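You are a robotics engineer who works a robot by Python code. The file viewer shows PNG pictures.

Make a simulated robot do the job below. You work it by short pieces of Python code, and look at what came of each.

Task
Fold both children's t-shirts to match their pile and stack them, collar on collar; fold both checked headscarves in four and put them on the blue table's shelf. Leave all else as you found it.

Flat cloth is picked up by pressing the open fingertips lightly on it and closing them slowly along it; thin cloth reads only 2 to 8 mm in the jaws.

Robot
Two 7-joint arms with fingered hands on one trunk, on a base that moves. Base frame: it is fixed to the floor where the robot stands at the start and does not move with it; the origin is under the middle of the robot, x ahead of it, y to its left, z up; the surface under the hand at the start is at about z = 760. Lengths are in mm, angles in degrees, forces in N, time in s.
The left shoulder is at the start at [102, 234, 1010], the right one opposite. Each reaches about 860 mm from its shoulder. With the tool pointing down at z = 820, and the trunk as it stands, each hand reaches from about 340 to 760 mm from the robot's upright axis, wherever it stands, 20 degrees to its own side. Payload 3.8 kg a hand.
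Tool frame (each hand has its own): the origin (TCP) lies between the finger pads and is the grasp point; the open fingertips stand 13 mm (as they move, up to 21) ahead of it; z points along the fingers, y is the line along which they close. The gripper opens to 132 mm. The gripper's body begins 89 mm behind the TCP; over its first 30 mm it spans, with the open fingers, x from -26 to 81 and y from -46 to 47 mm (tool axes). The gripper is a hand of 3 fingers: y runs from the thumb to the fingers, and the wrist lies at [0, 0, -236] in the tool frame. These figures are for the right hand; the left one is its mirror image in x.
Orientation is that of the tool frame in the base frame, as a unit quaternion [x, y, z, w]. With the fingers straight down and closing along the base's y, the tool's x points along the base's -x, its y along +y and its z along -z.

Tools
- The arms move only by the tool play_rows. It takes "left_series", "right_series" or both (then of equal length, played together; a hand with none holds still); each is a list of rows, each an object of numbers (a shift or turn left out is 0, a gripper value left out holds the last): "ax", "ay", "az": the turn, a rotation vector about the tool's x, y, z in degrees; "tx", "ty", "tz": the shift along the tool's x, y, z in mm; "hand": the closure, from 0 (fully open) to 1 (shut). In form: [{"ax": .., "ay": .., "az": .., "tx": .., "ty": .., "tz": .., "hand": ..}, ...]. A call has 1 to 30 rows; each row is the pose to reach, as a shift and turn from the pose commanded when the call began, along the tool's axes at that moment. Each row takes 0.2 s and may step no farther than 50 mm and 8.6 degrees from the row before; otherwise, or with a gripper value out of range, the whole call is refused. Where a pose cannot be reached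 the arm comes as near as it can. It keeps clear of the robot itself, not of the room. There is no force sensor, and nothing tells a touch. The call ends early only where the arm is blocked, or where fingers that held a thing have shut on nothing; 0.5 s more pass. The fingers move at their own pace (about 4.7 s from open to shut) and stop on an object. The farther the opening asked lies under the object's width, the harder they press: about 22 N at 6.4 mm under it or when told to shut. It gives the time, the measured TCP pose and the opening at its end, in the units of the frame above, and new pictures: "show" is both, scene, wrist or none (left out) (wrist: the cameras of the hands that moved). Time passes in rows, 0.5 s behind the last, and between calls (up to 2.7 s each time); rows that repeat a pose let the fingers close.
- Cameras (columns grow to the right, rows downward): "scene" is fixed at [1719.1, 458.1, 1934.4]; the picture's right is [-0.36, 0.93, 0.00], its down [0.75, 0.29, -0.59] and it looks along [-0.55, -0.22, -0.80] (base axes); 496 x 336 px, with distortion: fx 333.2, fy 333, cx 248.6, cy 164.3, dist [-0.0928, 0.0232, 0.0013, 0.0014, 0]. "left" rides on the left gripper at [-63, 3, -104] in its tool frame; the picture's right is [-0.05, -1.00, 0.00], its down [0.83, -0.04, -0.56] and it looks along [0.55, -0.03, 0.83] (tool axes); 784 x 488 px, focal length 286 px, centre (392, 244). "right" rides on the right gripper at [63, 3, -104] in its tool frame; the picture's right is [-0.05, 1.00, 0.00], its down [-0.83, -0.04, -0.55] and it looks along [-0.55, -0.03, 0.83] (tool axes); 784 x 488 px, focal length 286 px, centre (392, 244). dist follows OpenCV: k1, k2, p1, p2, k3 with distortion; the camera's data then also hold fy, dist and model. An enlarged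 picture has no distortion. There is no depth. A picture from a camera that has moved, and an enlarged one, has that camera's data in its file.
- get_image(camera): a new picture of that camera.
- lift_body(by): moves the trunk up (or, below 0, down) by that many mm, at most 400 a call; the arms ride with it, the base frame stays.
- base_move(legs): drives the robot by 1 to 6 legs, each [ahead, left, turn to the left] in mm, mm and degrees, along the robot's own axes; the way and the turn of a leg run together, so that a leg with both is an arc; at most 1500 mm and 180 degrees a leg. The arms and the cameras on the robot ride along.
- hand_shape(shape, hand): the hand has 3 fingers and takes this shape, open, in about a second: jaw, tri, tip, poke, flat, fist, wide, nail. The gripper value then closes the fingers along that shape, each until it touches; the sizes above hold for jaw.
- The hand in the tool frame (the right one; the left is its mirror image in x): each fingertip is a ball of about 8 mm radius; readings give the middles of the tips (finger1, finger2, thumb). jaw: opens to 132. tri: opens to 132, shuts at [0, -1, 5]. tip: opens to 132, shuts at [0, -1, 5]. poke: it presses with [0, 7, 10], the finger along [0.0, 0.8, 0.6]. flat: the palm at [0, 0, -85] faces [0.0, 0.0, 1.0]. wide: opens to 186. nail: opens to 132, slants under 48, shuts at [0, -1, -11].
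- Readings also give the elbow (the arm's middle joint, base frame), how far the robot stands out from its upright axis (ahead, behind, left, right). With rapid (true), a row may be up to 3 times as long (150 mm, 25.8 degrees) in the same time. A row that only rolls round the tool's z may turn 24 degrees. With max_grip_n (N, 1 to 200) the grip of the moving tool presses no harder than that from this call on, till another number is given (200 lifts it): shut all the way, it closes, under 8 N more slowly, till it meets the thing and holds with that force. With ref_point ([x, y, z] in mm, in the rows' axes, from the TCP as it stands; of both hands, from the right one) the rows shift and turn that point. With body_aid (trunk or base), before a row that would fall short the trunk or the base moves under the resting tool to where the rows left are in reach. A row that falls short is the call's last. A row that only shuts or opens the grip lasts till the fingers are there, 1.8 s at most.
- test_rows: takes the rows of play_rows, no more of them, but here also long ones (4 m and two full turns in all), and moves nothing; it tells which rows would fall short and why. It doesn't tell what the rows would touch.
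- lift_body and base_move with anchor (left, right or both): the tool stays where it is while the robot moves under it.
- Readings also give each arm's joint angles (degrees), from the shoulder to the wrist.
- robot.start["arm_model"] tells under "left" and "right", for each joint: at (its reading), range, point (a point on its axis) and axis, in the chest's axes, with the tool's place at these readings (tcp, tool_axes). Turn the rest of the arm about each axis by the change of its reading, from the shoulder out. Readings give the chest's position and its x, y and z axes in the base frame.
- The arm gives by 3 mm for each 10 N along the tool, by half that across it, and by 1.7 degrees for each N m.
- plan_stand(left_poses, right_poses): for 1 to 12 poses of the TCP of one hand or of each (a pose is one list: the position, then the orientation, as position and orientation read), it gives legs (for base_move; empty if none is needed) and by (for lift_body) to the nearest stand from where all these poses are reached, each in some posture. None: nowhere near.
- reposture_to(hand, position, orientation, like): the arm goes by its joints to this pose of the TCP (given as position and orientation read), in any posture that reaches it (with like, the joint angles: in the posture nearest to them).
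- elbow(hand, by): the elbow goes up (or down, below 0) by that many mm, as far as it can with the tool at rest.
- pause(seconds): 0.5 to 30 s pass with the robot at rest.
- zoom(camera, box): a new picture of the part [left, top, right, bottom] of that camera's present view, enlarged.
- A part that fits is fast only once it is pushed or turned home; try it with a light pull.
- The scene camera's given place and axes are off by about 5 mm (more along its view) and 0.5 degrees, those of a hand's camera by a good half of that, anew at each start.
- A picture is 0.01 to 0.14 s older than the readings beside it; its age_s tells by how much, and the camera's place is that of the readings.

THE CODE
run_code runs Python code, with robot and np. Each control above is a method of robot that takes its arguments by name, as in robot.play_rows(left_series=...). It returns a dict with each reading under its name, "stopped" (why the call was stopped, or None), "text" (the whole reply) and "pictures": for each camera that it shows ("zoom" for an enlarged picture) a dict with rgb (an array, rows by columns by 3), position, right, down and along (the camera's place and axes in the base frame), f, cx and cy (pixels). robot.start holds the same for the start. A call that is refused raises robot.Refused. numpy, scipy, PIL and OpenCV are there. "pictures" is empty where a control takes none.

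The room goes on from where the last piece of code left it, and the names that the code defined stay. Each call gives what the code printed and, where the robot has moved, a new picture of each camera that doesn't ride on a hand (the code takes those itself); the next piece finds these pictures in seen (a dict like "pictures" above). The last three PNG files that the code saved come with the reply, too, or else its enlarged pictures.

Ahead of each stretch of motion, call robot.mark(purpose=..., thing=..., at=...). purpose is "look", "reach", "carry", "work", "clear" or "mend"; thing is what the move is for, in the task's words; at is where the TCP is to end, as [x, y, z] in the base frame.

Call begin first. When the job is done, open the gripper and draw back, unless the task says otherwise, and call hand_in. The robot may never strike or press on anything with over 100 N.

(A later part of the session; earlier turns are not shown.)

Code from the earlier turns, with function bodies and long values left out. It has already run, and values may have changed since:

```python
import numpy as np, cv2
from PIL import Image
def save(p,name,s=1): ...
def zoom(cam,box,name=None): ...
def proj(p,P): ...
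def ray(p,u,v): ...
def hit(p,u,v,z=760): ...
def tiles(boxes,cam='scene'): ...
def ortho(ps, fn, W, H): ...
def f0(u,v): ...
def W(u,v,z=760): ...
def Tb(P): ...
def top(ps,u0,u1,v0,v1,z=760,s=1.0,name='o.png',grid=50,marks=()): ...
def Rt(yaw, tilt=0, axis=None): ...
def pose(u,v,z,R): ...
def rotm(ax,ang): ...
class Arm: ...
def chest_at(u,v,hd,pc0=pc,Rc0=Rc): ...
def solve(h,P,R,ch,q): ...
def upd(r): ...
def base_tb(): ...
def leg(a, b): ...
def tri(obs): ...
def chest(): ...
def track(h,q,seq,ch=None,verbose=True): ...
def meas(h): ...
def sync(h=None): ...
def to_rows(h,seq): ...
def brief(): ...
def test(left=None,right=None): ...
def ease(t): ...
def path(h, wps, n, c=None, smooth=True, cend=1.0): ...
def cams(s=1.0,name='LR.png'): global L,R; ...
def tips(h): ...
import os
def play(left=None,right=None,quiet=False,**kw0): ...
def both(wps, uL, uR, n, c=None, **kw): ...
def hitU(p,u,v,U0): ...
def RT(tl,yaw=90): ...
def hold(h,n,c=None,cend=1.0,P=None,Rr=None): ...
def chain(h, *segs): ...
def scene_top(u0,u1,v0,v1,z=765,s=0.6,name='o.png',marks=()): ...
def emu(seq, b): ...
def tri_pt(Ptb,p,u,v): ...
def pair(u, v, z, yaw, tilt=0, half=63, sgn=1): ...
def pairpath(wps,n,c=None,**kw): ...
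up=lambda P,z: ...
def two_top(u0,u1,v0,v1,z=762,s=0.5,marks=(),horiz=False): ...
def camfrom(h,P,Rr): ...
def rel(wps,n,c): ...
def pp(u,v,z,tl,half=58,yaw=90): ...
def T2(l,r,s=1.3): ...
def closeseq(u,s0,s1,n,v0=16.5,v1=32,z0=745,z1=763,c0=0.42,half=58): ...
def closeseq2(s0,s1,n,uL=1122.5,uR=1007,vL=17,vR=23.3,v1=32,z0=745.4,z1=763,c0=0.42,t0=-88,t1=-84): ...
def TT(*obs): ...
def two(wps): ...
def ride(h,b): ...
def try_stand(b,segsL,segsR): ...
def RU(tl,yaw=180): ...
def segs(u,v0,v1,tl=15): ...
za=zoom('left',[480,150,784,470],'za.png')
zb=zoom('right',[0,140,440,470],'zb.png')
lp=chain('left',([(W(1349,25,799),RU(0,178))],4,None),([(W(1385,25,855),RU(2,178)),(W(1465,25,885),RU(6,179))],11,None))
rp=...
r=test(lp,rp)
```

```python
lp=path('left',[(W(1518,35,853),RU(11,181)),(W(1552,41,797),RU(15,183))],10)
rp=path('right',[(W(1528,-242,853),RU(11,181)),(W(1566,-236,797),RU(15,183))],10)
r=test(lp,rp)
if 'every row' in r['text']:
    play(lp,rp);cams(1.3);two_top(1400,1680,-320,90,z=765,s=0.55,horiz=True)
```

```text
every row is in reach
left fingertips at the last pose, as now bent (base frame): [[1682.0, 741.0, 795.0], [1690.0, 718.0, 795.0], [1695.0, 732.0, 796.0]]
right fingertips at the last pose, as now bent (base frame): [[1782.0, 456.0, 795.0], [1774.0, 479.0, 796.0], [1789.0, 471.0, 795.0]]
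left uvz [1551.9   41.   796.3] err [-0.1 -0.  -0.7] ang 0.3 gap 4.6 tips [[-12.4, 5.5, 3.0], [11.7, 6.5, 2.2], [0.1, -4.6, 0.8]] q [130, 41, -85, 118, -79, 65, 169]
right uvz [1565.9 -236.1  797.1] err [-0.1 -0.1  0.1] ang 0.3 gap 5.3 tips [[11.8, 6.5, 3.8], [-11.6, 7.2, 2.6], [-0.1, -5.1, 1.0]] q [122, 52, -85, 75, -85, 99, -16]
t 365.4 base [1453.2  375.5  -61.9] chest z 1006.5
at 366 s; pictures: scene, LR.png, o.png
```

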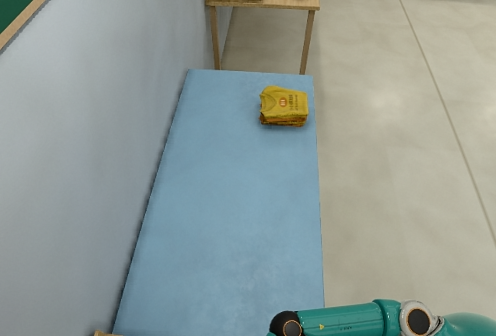

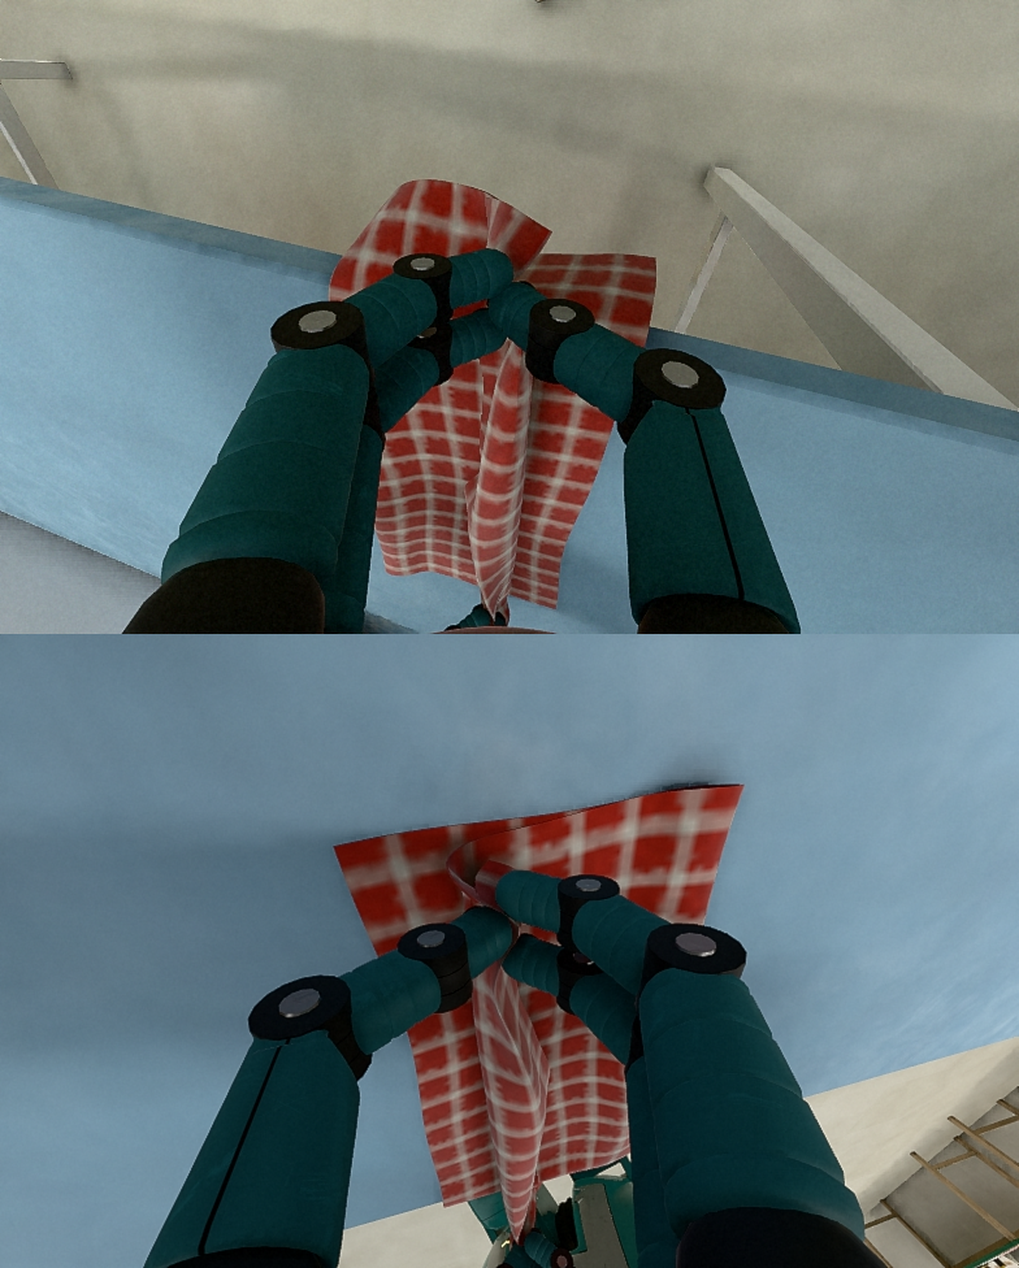

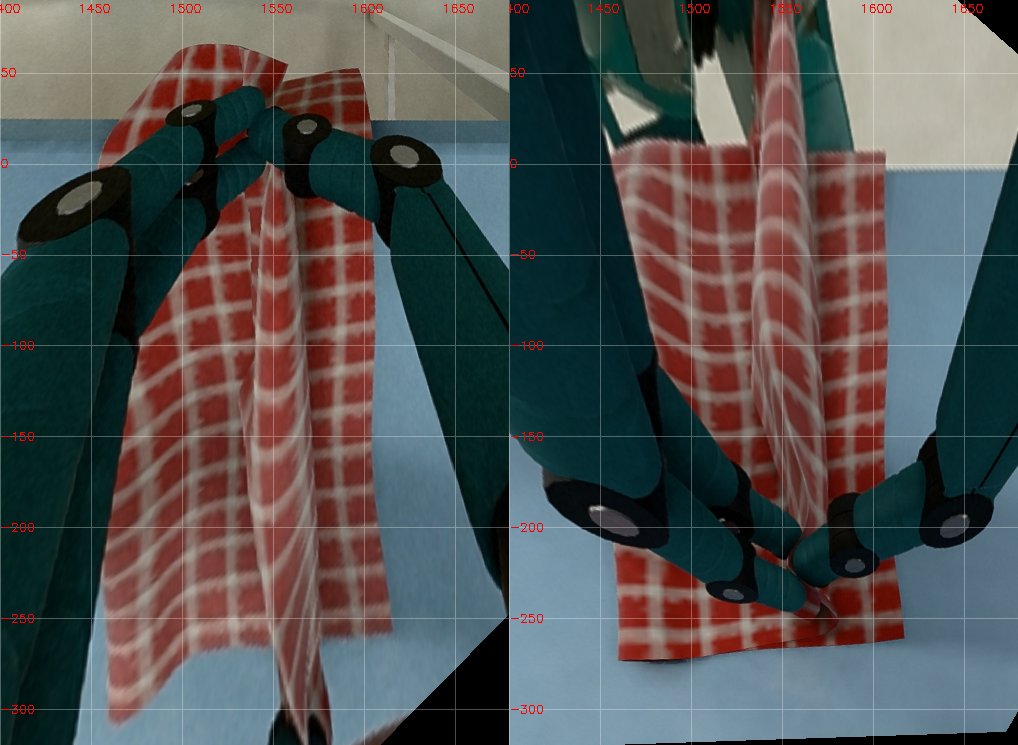

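```python
za=zoom('right',[240,90,600,260],'za.png');zb=zoom('left',[230,110,530,300],'zb.png');zc=zoom('left',[270,370,460,488],'zc.png')
print(T2((387,574),(743,785)),T2((556,608),(335,846)))
```

```text
(array([1470.2, -275. ,  775.9]), [0.5, 0.5]) (array([1616.7, -260.2,  763. ]), [0.2, 0.2])
at 366 s; pictures: za.png, zb.png, zc.png
```

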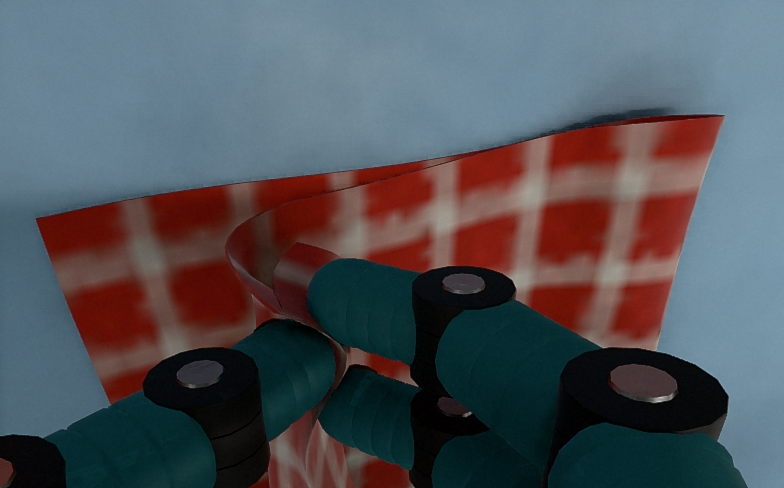

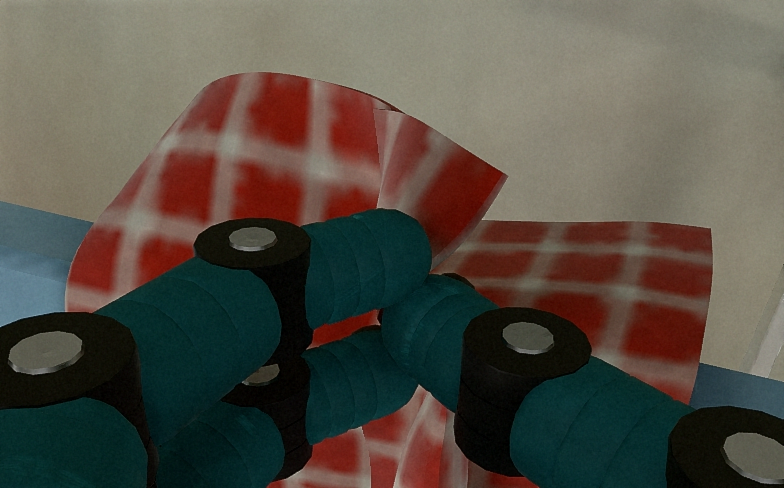

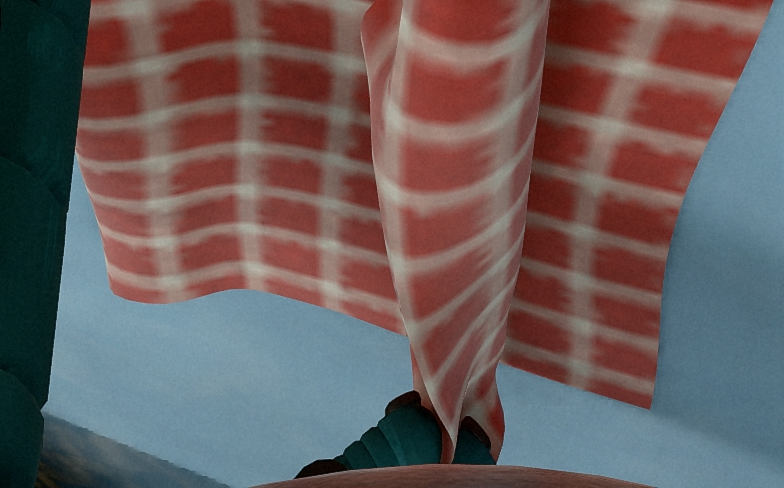

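```python
robot.mark(purpose='mend',thing='red checked headscarf (fold rolled past the mid-line)',at=W(1514,39,797).tolist())
lp=chain('left',([(W(1525,39,845),RU(13,183)),(W(1478,36,872),RU(10,183))],8,None),([(W(1502,38,835),RU(13,183)),(W(1514,39,797),RU(15,183))],7,None))
rp=chain('right',([(W(1539,-238,845),RU(13,183)),(W(1490,-241,872),RU(10,183))],8,None),([(W(1516,-239,835),RU(13,183)),(W(1528,-238,797),RU(15,183))],7,None))
r=test(lp,rp)
if 'every row' in r['text']:
    play(lp,rp);cams(1.3);two_top(1400,1680,-320,90,z=765,s=0.55,horiz=True)
```

```text
every row is in reach
left fingertips at the last pose, as now bent (base frame): [[1647.0, 728.0, 795.0], [1654.0, 705.0, 795.0], [1659.0, 720.0, 795.0]]
right fingertips at the last pose, as now bent (base frame): [[1746.0, 443.0, 795.0], [1738.0, 466.0, 796.0], [1754.0, 459.0, 795.0]]
left uvz [1514.2   39.1  797.1] err [0.2 0.1 0.1] ang 0.1 gap 3.8 tips [[-12.4, 5.5, 3.0], [11.7, 6.5, 2.2], [0.1, -4.6, 0.8]] q [134, 34, -88, 115, -78, 61, 172]
right uvz [1527.8 -238.1  796.7] err [-0.2 -0.1 -0.3] ang 0.2 gap 5.3 tips [[11.8, 6.5, 3.8], [-11.6, 7.2, 2.6], [-0.1, -5.1, 1.0]] q [121, 59, -85, 82, -84, 98, -16]
t 369.3 base [1453.2  375.5  -61.9] chest z 1006.7
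at 370 s; pictures: scene, LR.png, o.png
```

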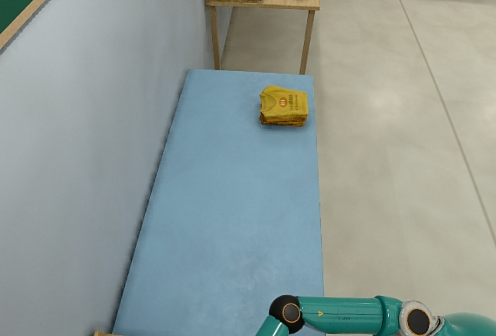

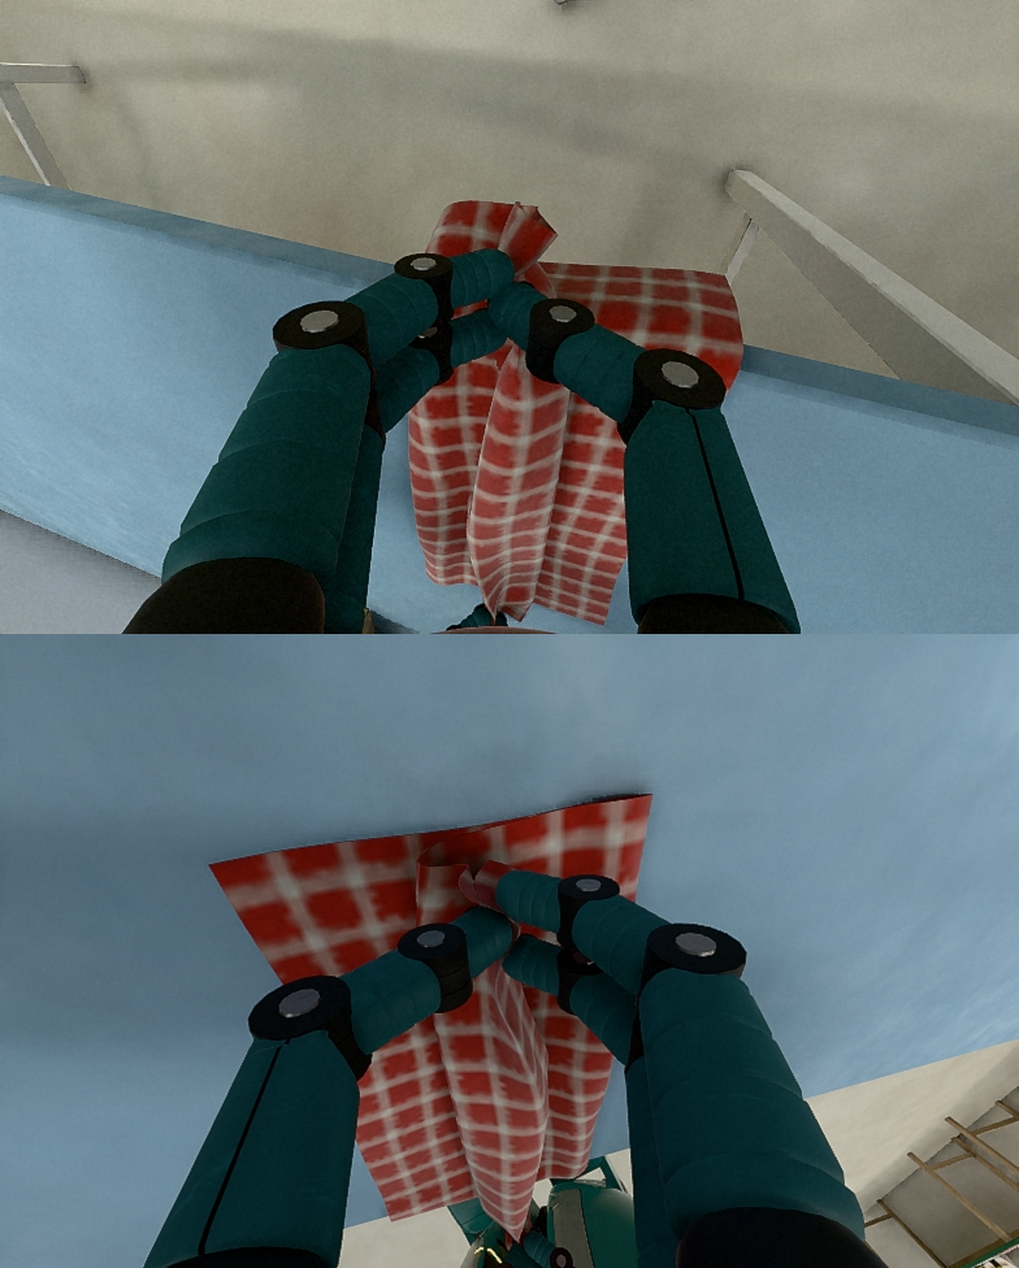

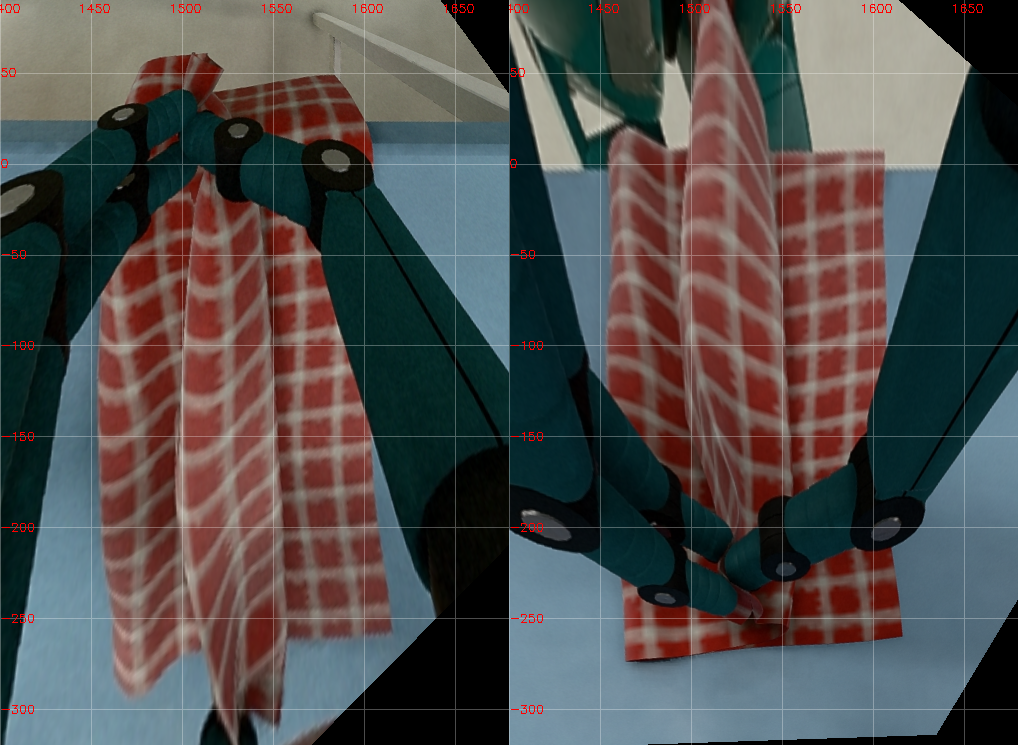

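```python
lp=chain('left',([(W(1490,36,865),RU(10,182)),(W(1428,33,912),RU(6,181))],9,None),([(W(1458,35,855),RU(10,182)),(W(1490,37,820),RU(13,183)),(W(1514,39,797),RU(15,183))],12,None))
rp=chain('right',([(W(1502,-241,865),RU(10,182)),(W(1436,-244,912),RU(6,181))],9,None),([(W(1469,-242,855),RU(10,182)),(W(1503,-240,820),RU(13,183)),(W(1528,-238,797),RU(15,183))],12,None))
r=test(lp,rp)
if 'every row' in r['text']:
    play(lp,rp);cams(1.3);two_top(1400,1680,-320,90,z=765,s=0.55,horiz=True)
```

```text
every row is in reach
left fingertips at the last pose, as now bent (base frame): [[1647.0, 728.0, 795.0], [1654.0, 705.0, 795.0], [1659.0, 720.0, 795.0]]
right fingertips at the last pose, as now bent (base frame): [[1746.0, 443.0, 795.0], [1738.0, 466.0, 796.0], [1754.0, 459.0, 795.0]]
left uvz [1513.9   38.8  797. ] err [-0.1 -0.2  0. ] ang 0.4 gap 3.4 tips [[-12.4, 5.5, 3.0], [11.7, 6.5, 2.2], [0.1, -4.6, 0.8]] q [137, 34, -91, 115, -75, 59, 171]
right uvz [1528.  -238.1  797.1] err [ 0.  -0.1  0.1] ang 0.1 gap 5.3 tips [[11.8, 6.5, 3.8], [-11.6, 7.2, 2.6], [-0.1, -5.1, 1.0]] q [121, 59, -84, 82, -85, 99, -16]
t 374.6 base [1453.2  375.5  -61.9] chest z 1006.0
at 375 s; pictures: scene, LR.png, o.png
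```

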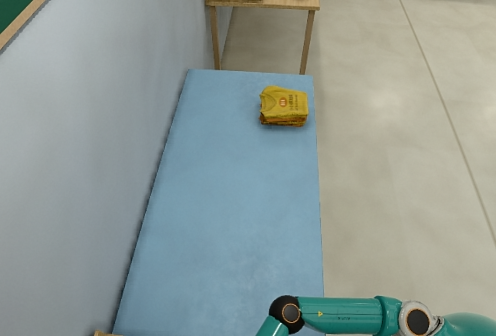

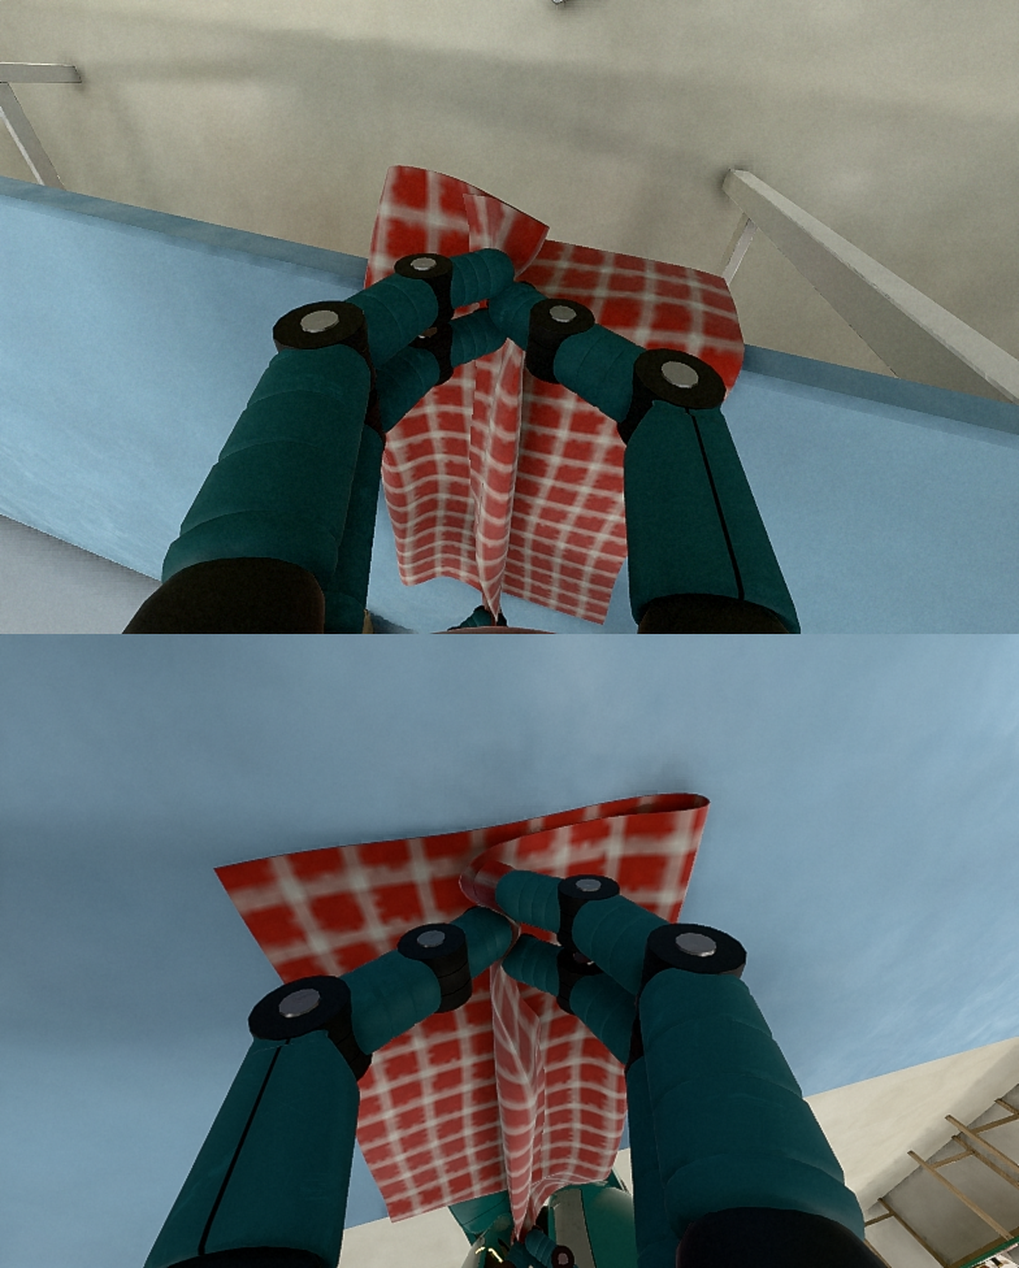

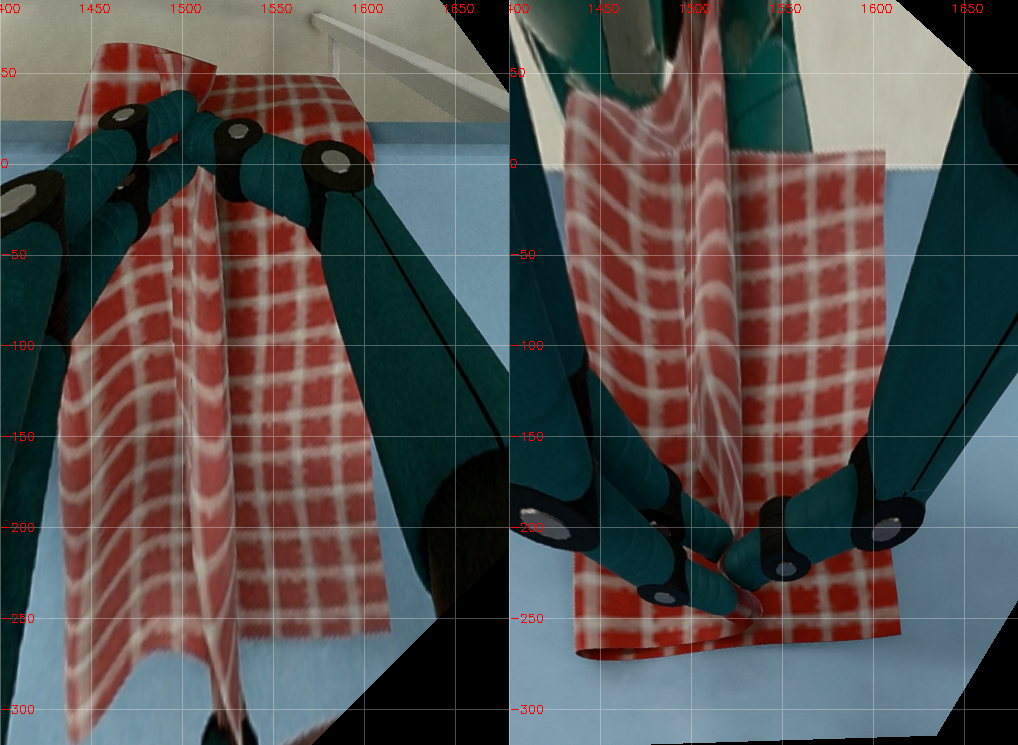

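```python
robot.mark(purpose='clear',thing='red checked headscarf',at=W(1600,40,880).tolist())
lp=chain('left',([(W(1524,39,789),RU(19,181))],3,None),([(W(1530,39,790),RU(20,180))],6,0.80,dict(smooth=False)),([(W(1575,40,798),RU(20,178)),(W(1612,42,830),RU(14,172)),(W(1615,45,885),RU(4,162))],14,0.6))
rp=chain('right',([(W(1538,-238,789),RU(19,183))],3,None),([(W(1544,-238,790),RU(20,183))],6,0.80,dict(smooth=False)),([(W(1588,-236,798),RU(20,183)),(W(1620,-228,830),RU(14,178)),(W(1610,-205,885),RU(4,165))],14,0.6))
r=test(lp,rp)
if 'every row' in r['text']:
    play(lp,rp);cams(1.3);two_top(1400,1680,-320,90,z=765,s=0.55,horiz=True)
```

```text
every row is in reach
left fingertips at the last pose, as now bent (base frame): [[1746.0, 765.0, 882.0], [1744.0, 741.0, 882.0], [1755.0, 753.0, 884.0]]
right fingertips at the last pose, as now bent (base frame): [[1811.0, 500.0, 882.0], [1811.0, 524.0, 883.0], [1823.0, 512.0, 884.0]]
left uvz [1614.2   45.   884.7] err [-0.8  0.  -0.3] ang 0.3 gap 50.9 tips [[-11.6, 34.1, 6.1], [12.2, 34.3, 5.8], [0.2, -35.3, 3.7]] q [144, 48, -85, 117, -65, 77, 141]
right uvz [1609.7 -205.4  885.1] err [-0.3 -0.4  0.1] ang 0.2 gap 51.3 tips [[12.2, 34.3, 5.7], [-12.4, 33.7, 5.8], [-0.1, -34.1, 4.0]] q [129, 54, -78, 79, -78, 99, 7]
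t 379.9 base [1453.2  375.5  -61.9] chest z 1006.8
at 380 s; pictures: scene, LR.png, o.png
```

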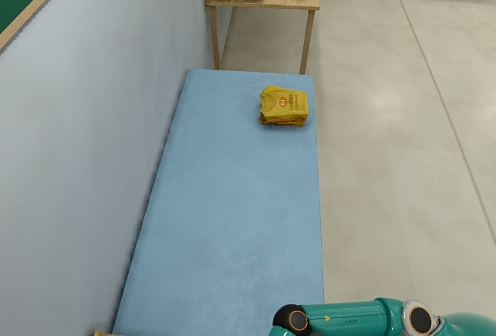

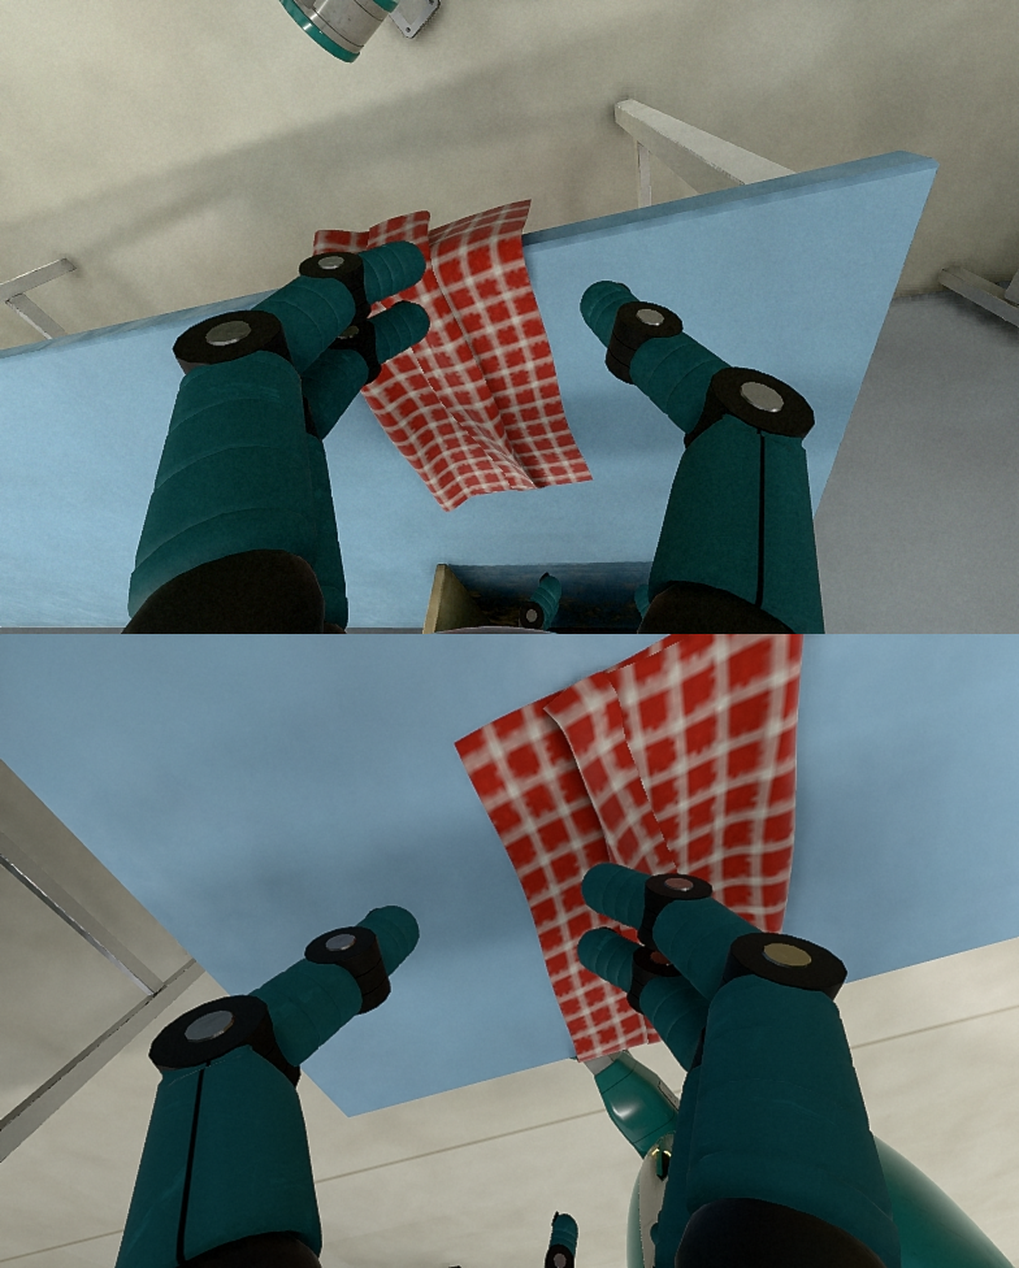

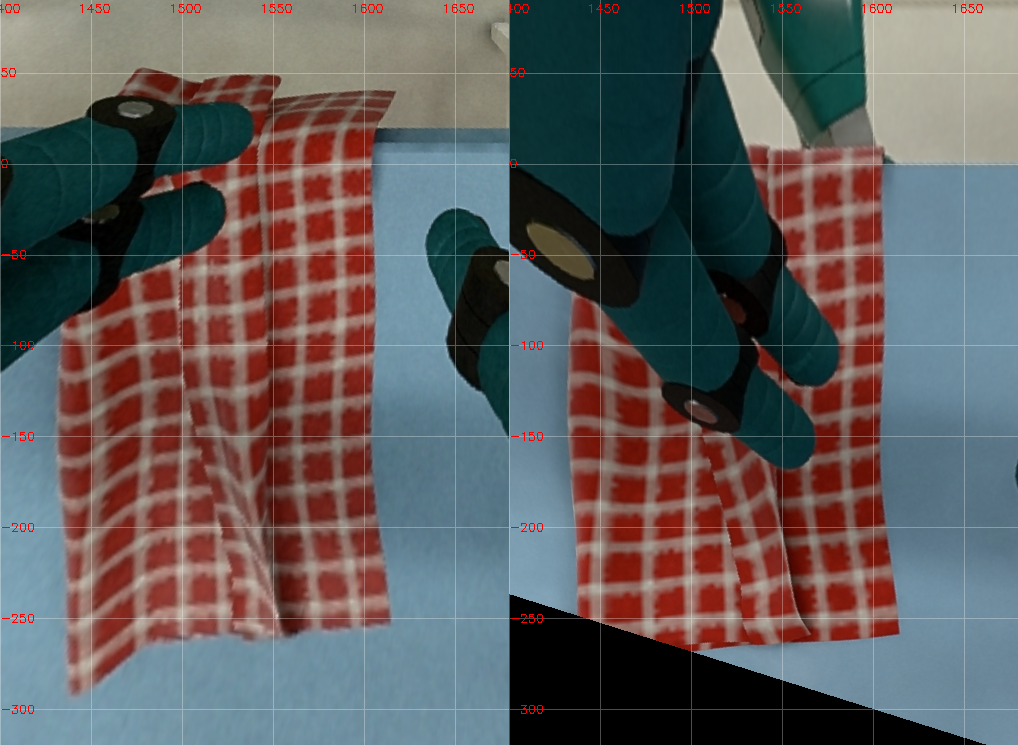

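```python
za=zoom('right',[330,0,630,200],'za.png');zb=zoom('left',[225,135,455,280],'zb.png');zc=zoom('left',[270,270,480,405],'zc.png')
print('flap fold far',T2((532,488),(546,710)),'flap corner far',T2((505,489),(609,675)))
```

```text
flap fold far (array([1557.7, -256.4,  766.1]), [6.8, 6.8]) flap corner far (array([1524.5, -261. ,  761.3]), [5.0, 5.0])
at 380 s; pictures: za.png, zb.png, zc.png
```

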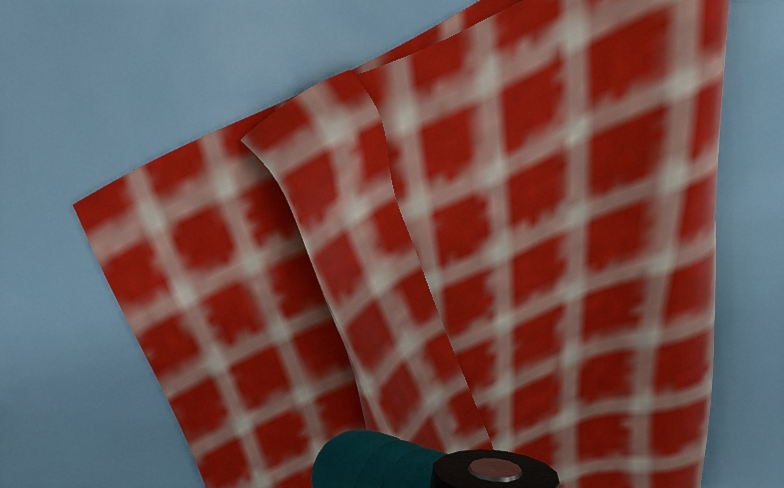

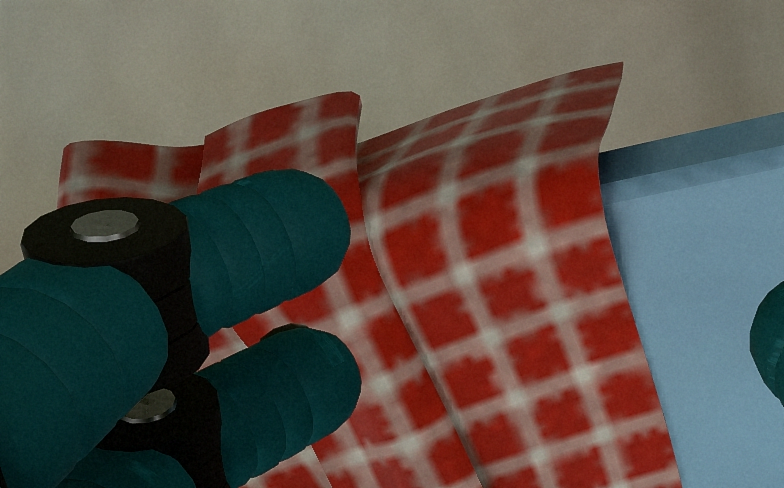

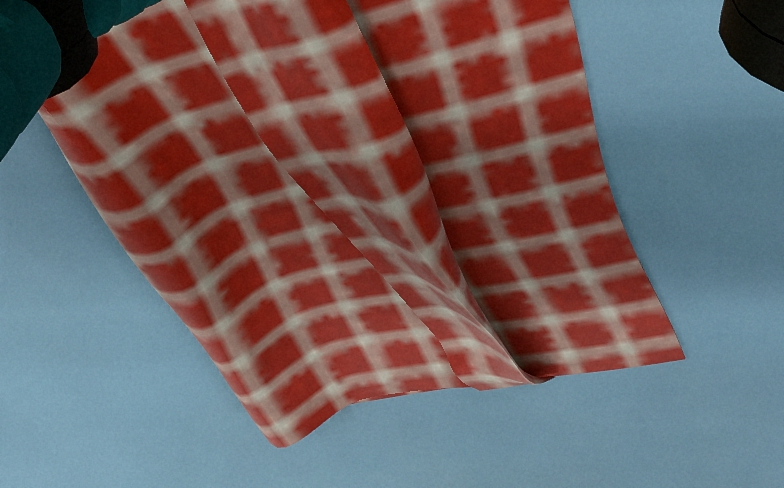

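```python
robot.mark(purpose='mend',thing='red checked headscarf (edge flap folded back)',at=W(1590,-25,783).tolist())
Rw=RU(0,172)
lp=chain('left',([(W(1530,-15,835),Rw),(W(1511,-25,805),Rw)],10,1.0),([(W(1511,-25,783),Rw)],4,None),([(W(1548,-25,783),Rw)],7,None))
rp=chain('right',([(W(1540,-188,835),Rw),(W(1520,-185,805),Rw)],10,1.0),([(W(1520,-185,782),Rw)],4,None),([(W(1551,-185,782),Rw)],7,None))
r=test(lp,rp)
if 'every row' in r['text']:
    play(lp,rp);cams(1.3);two_top(1400,1680,-320,90,z=767,s=0.55,horiz=True)
```

```text
every row is in reach
left fingertips at the last pose, as now bent (base frame): [[1672.0, 674.0, 777.0], [1675.0, 650.0, 777.0], [1742.0, 672.0, 779.0]]
right fingertips at the last pose, as now bent (base frame): [[1724.0, 497.0, 776.0], [1721.0, 521.0, 776.0], [1791.0, 520.0, 778.0]]
left uvz [1548.5  -24.5  782.4] err [ 0.5  0.5 -0.6] ang 0.3 gap 0.0 tips [[-12.0, 2.0, 4.8], [12.0, 1.5, 3.6], [0.1, -2.3, 1.0]] q [139, 26, -94, 98, -74, 72, 151]
right uvz [1550.9 -185.   781.8] err [-0.1  0.  -0.2] ang 0.3 gap 0.0 tips [[12.8, 1.8, 4.3], [-12.3, 2.7, 4.4], [0.0, -0.3, 1.9]] q [116, 67, -79, 100, -84, 85, 5]
t 384.6 base [1453.2  375.5  -61.9] chest z 1007.1
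at 385 s; pictures: scene, LR.png, o.png
```

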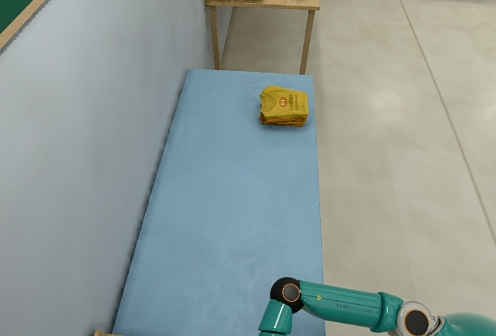

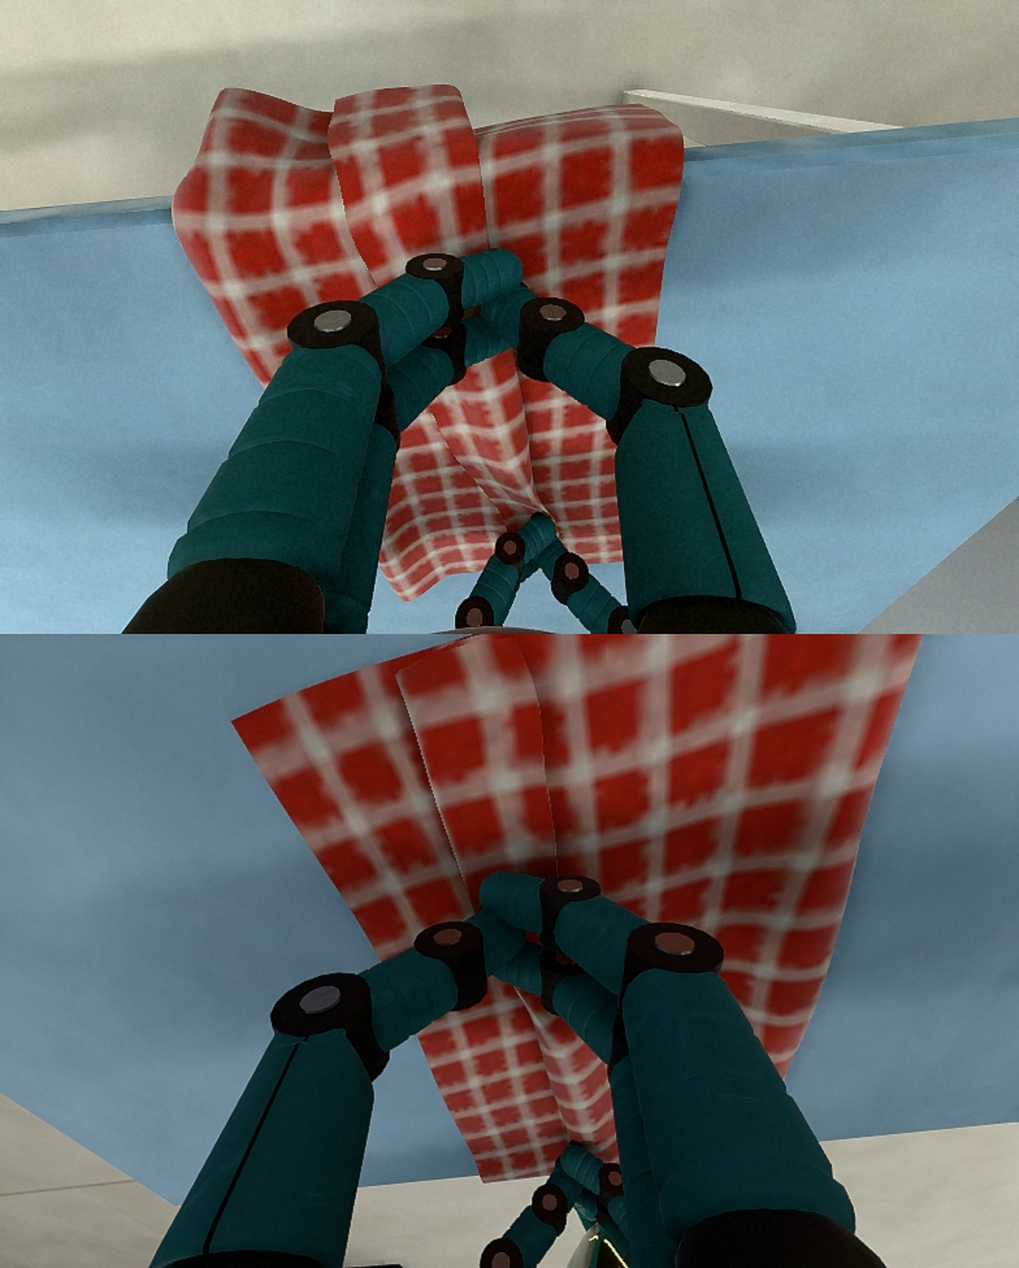

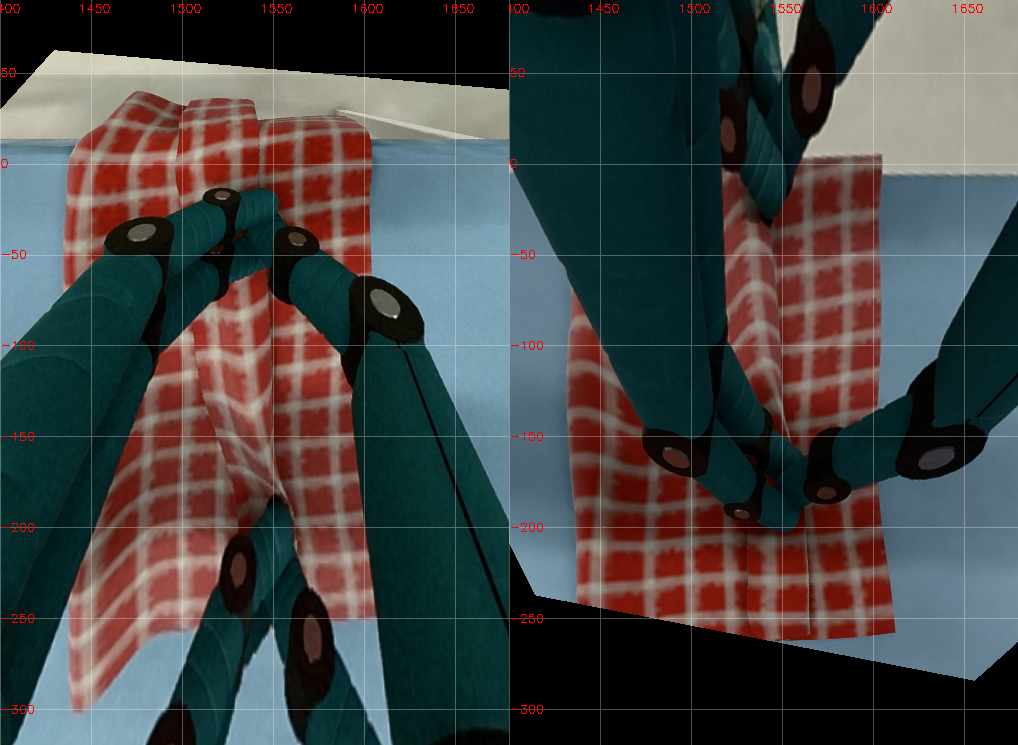

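```python
lp=chain('left',([(W(1540,-22,792),Rw),(W(1514,-20,792),Rw),(W(1508,-20,779),Rw)],8,None))
rp=chain('right',([(W(1548,-180,792),Rw),(W(1535,-165,792),Rw),(W(1532,-165,778.3),Rw)],8,None))
play(lp,rp);cams(1.3);two_top(1400,1680,-320,90,z=767,s=0.55,horiz=True)
```

```text
left uvz [1508.   -19.7  778.2] err [ 0.   0.3 -0.8] ang 0.3 gap 0.0 tips [[-11.5, 2.8, 4.3], [11.8, 3.0, 4.5], [-0.2, -3.7, 1.9]] q [140, 20, -94, 95, -74, 72, 154]
right uvz [1532.3 -164.8  778.3] err [0.3 0.2 0. ] ang 0.4 gap 0.0 tips [[12.3, 3.9, 3.7], [-12.1, 3.9, 3.3], [0.2, -2.7, 1.9]] q [115, 70, -79, 107, -85, 84, 9]
t 386.7 base [1453.2  375.5  -61.9] chest z 1007.1
at 388 s; pictures: scene, LR.png, o.png
```

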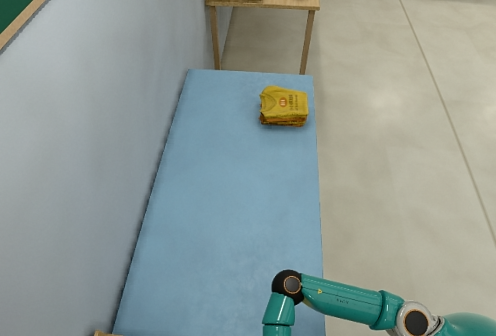

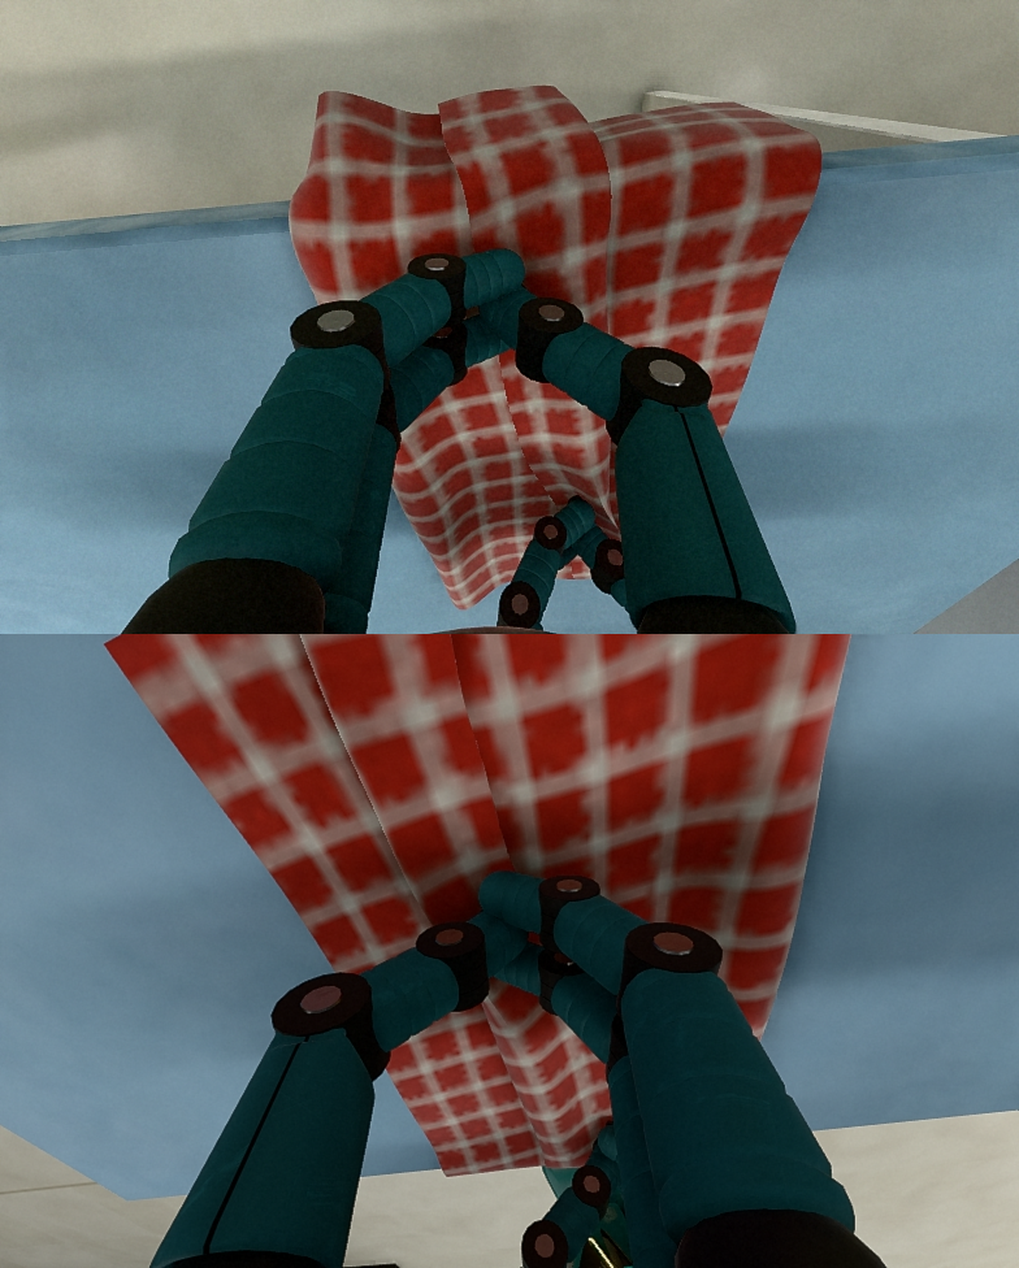

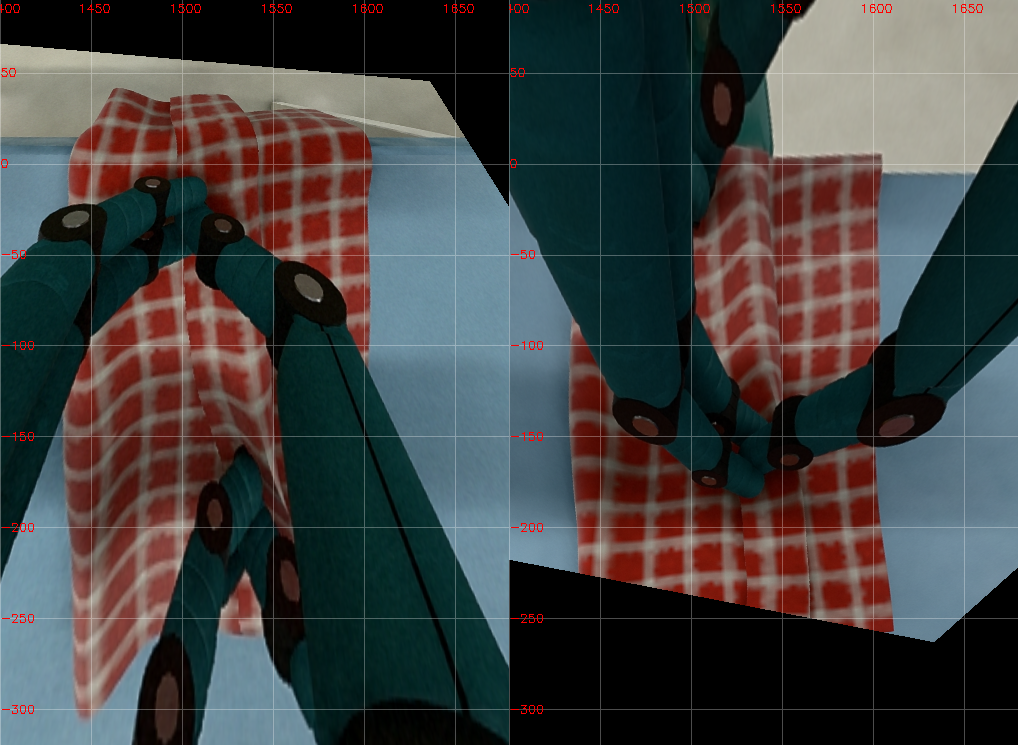

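```python
lp=chain('left',([(W(1509,-20,777.6),Rw)],2,None),([(W(1550,-20,777.6),Rw)],8,None))
rp=chain('right',([(W(1533,-165,776),Rw)],2,None),([(W(1562,-165,776),Rw)],8,None))
play(lp,rp);cams(1.3);two_top(1400,1680,-320,90,z=767,s=0.55,horiz=True)
```

```text
left uvz [1549.9  -19.4  777.7] err [-0.1  0.6  0.1] ang 0.2 gap 0.0 tips [[-12.5, 1.5, 4.0], [12.6, 1.8, 3.9], [-0.2, 0.9, 0.7]] q [140, 26, -96, 99, -74, 70, 152]
right uvz [1562.  -165.4  776.1] err [ 0.  -0.4  0.1] ang 0.3 gap 0.0 tips [[12.8, 2.3, 4.0], [-12.6, 2.1, 4.4], [-0.4, 0.0, 1.5]] q [115, 65, -79, 102, -86, 85, 10]
t 392.1 base [1453.2  375.5  -61.9] chest z 1007.2
at 393 s; pictures: scene, LR.png, o.png
```

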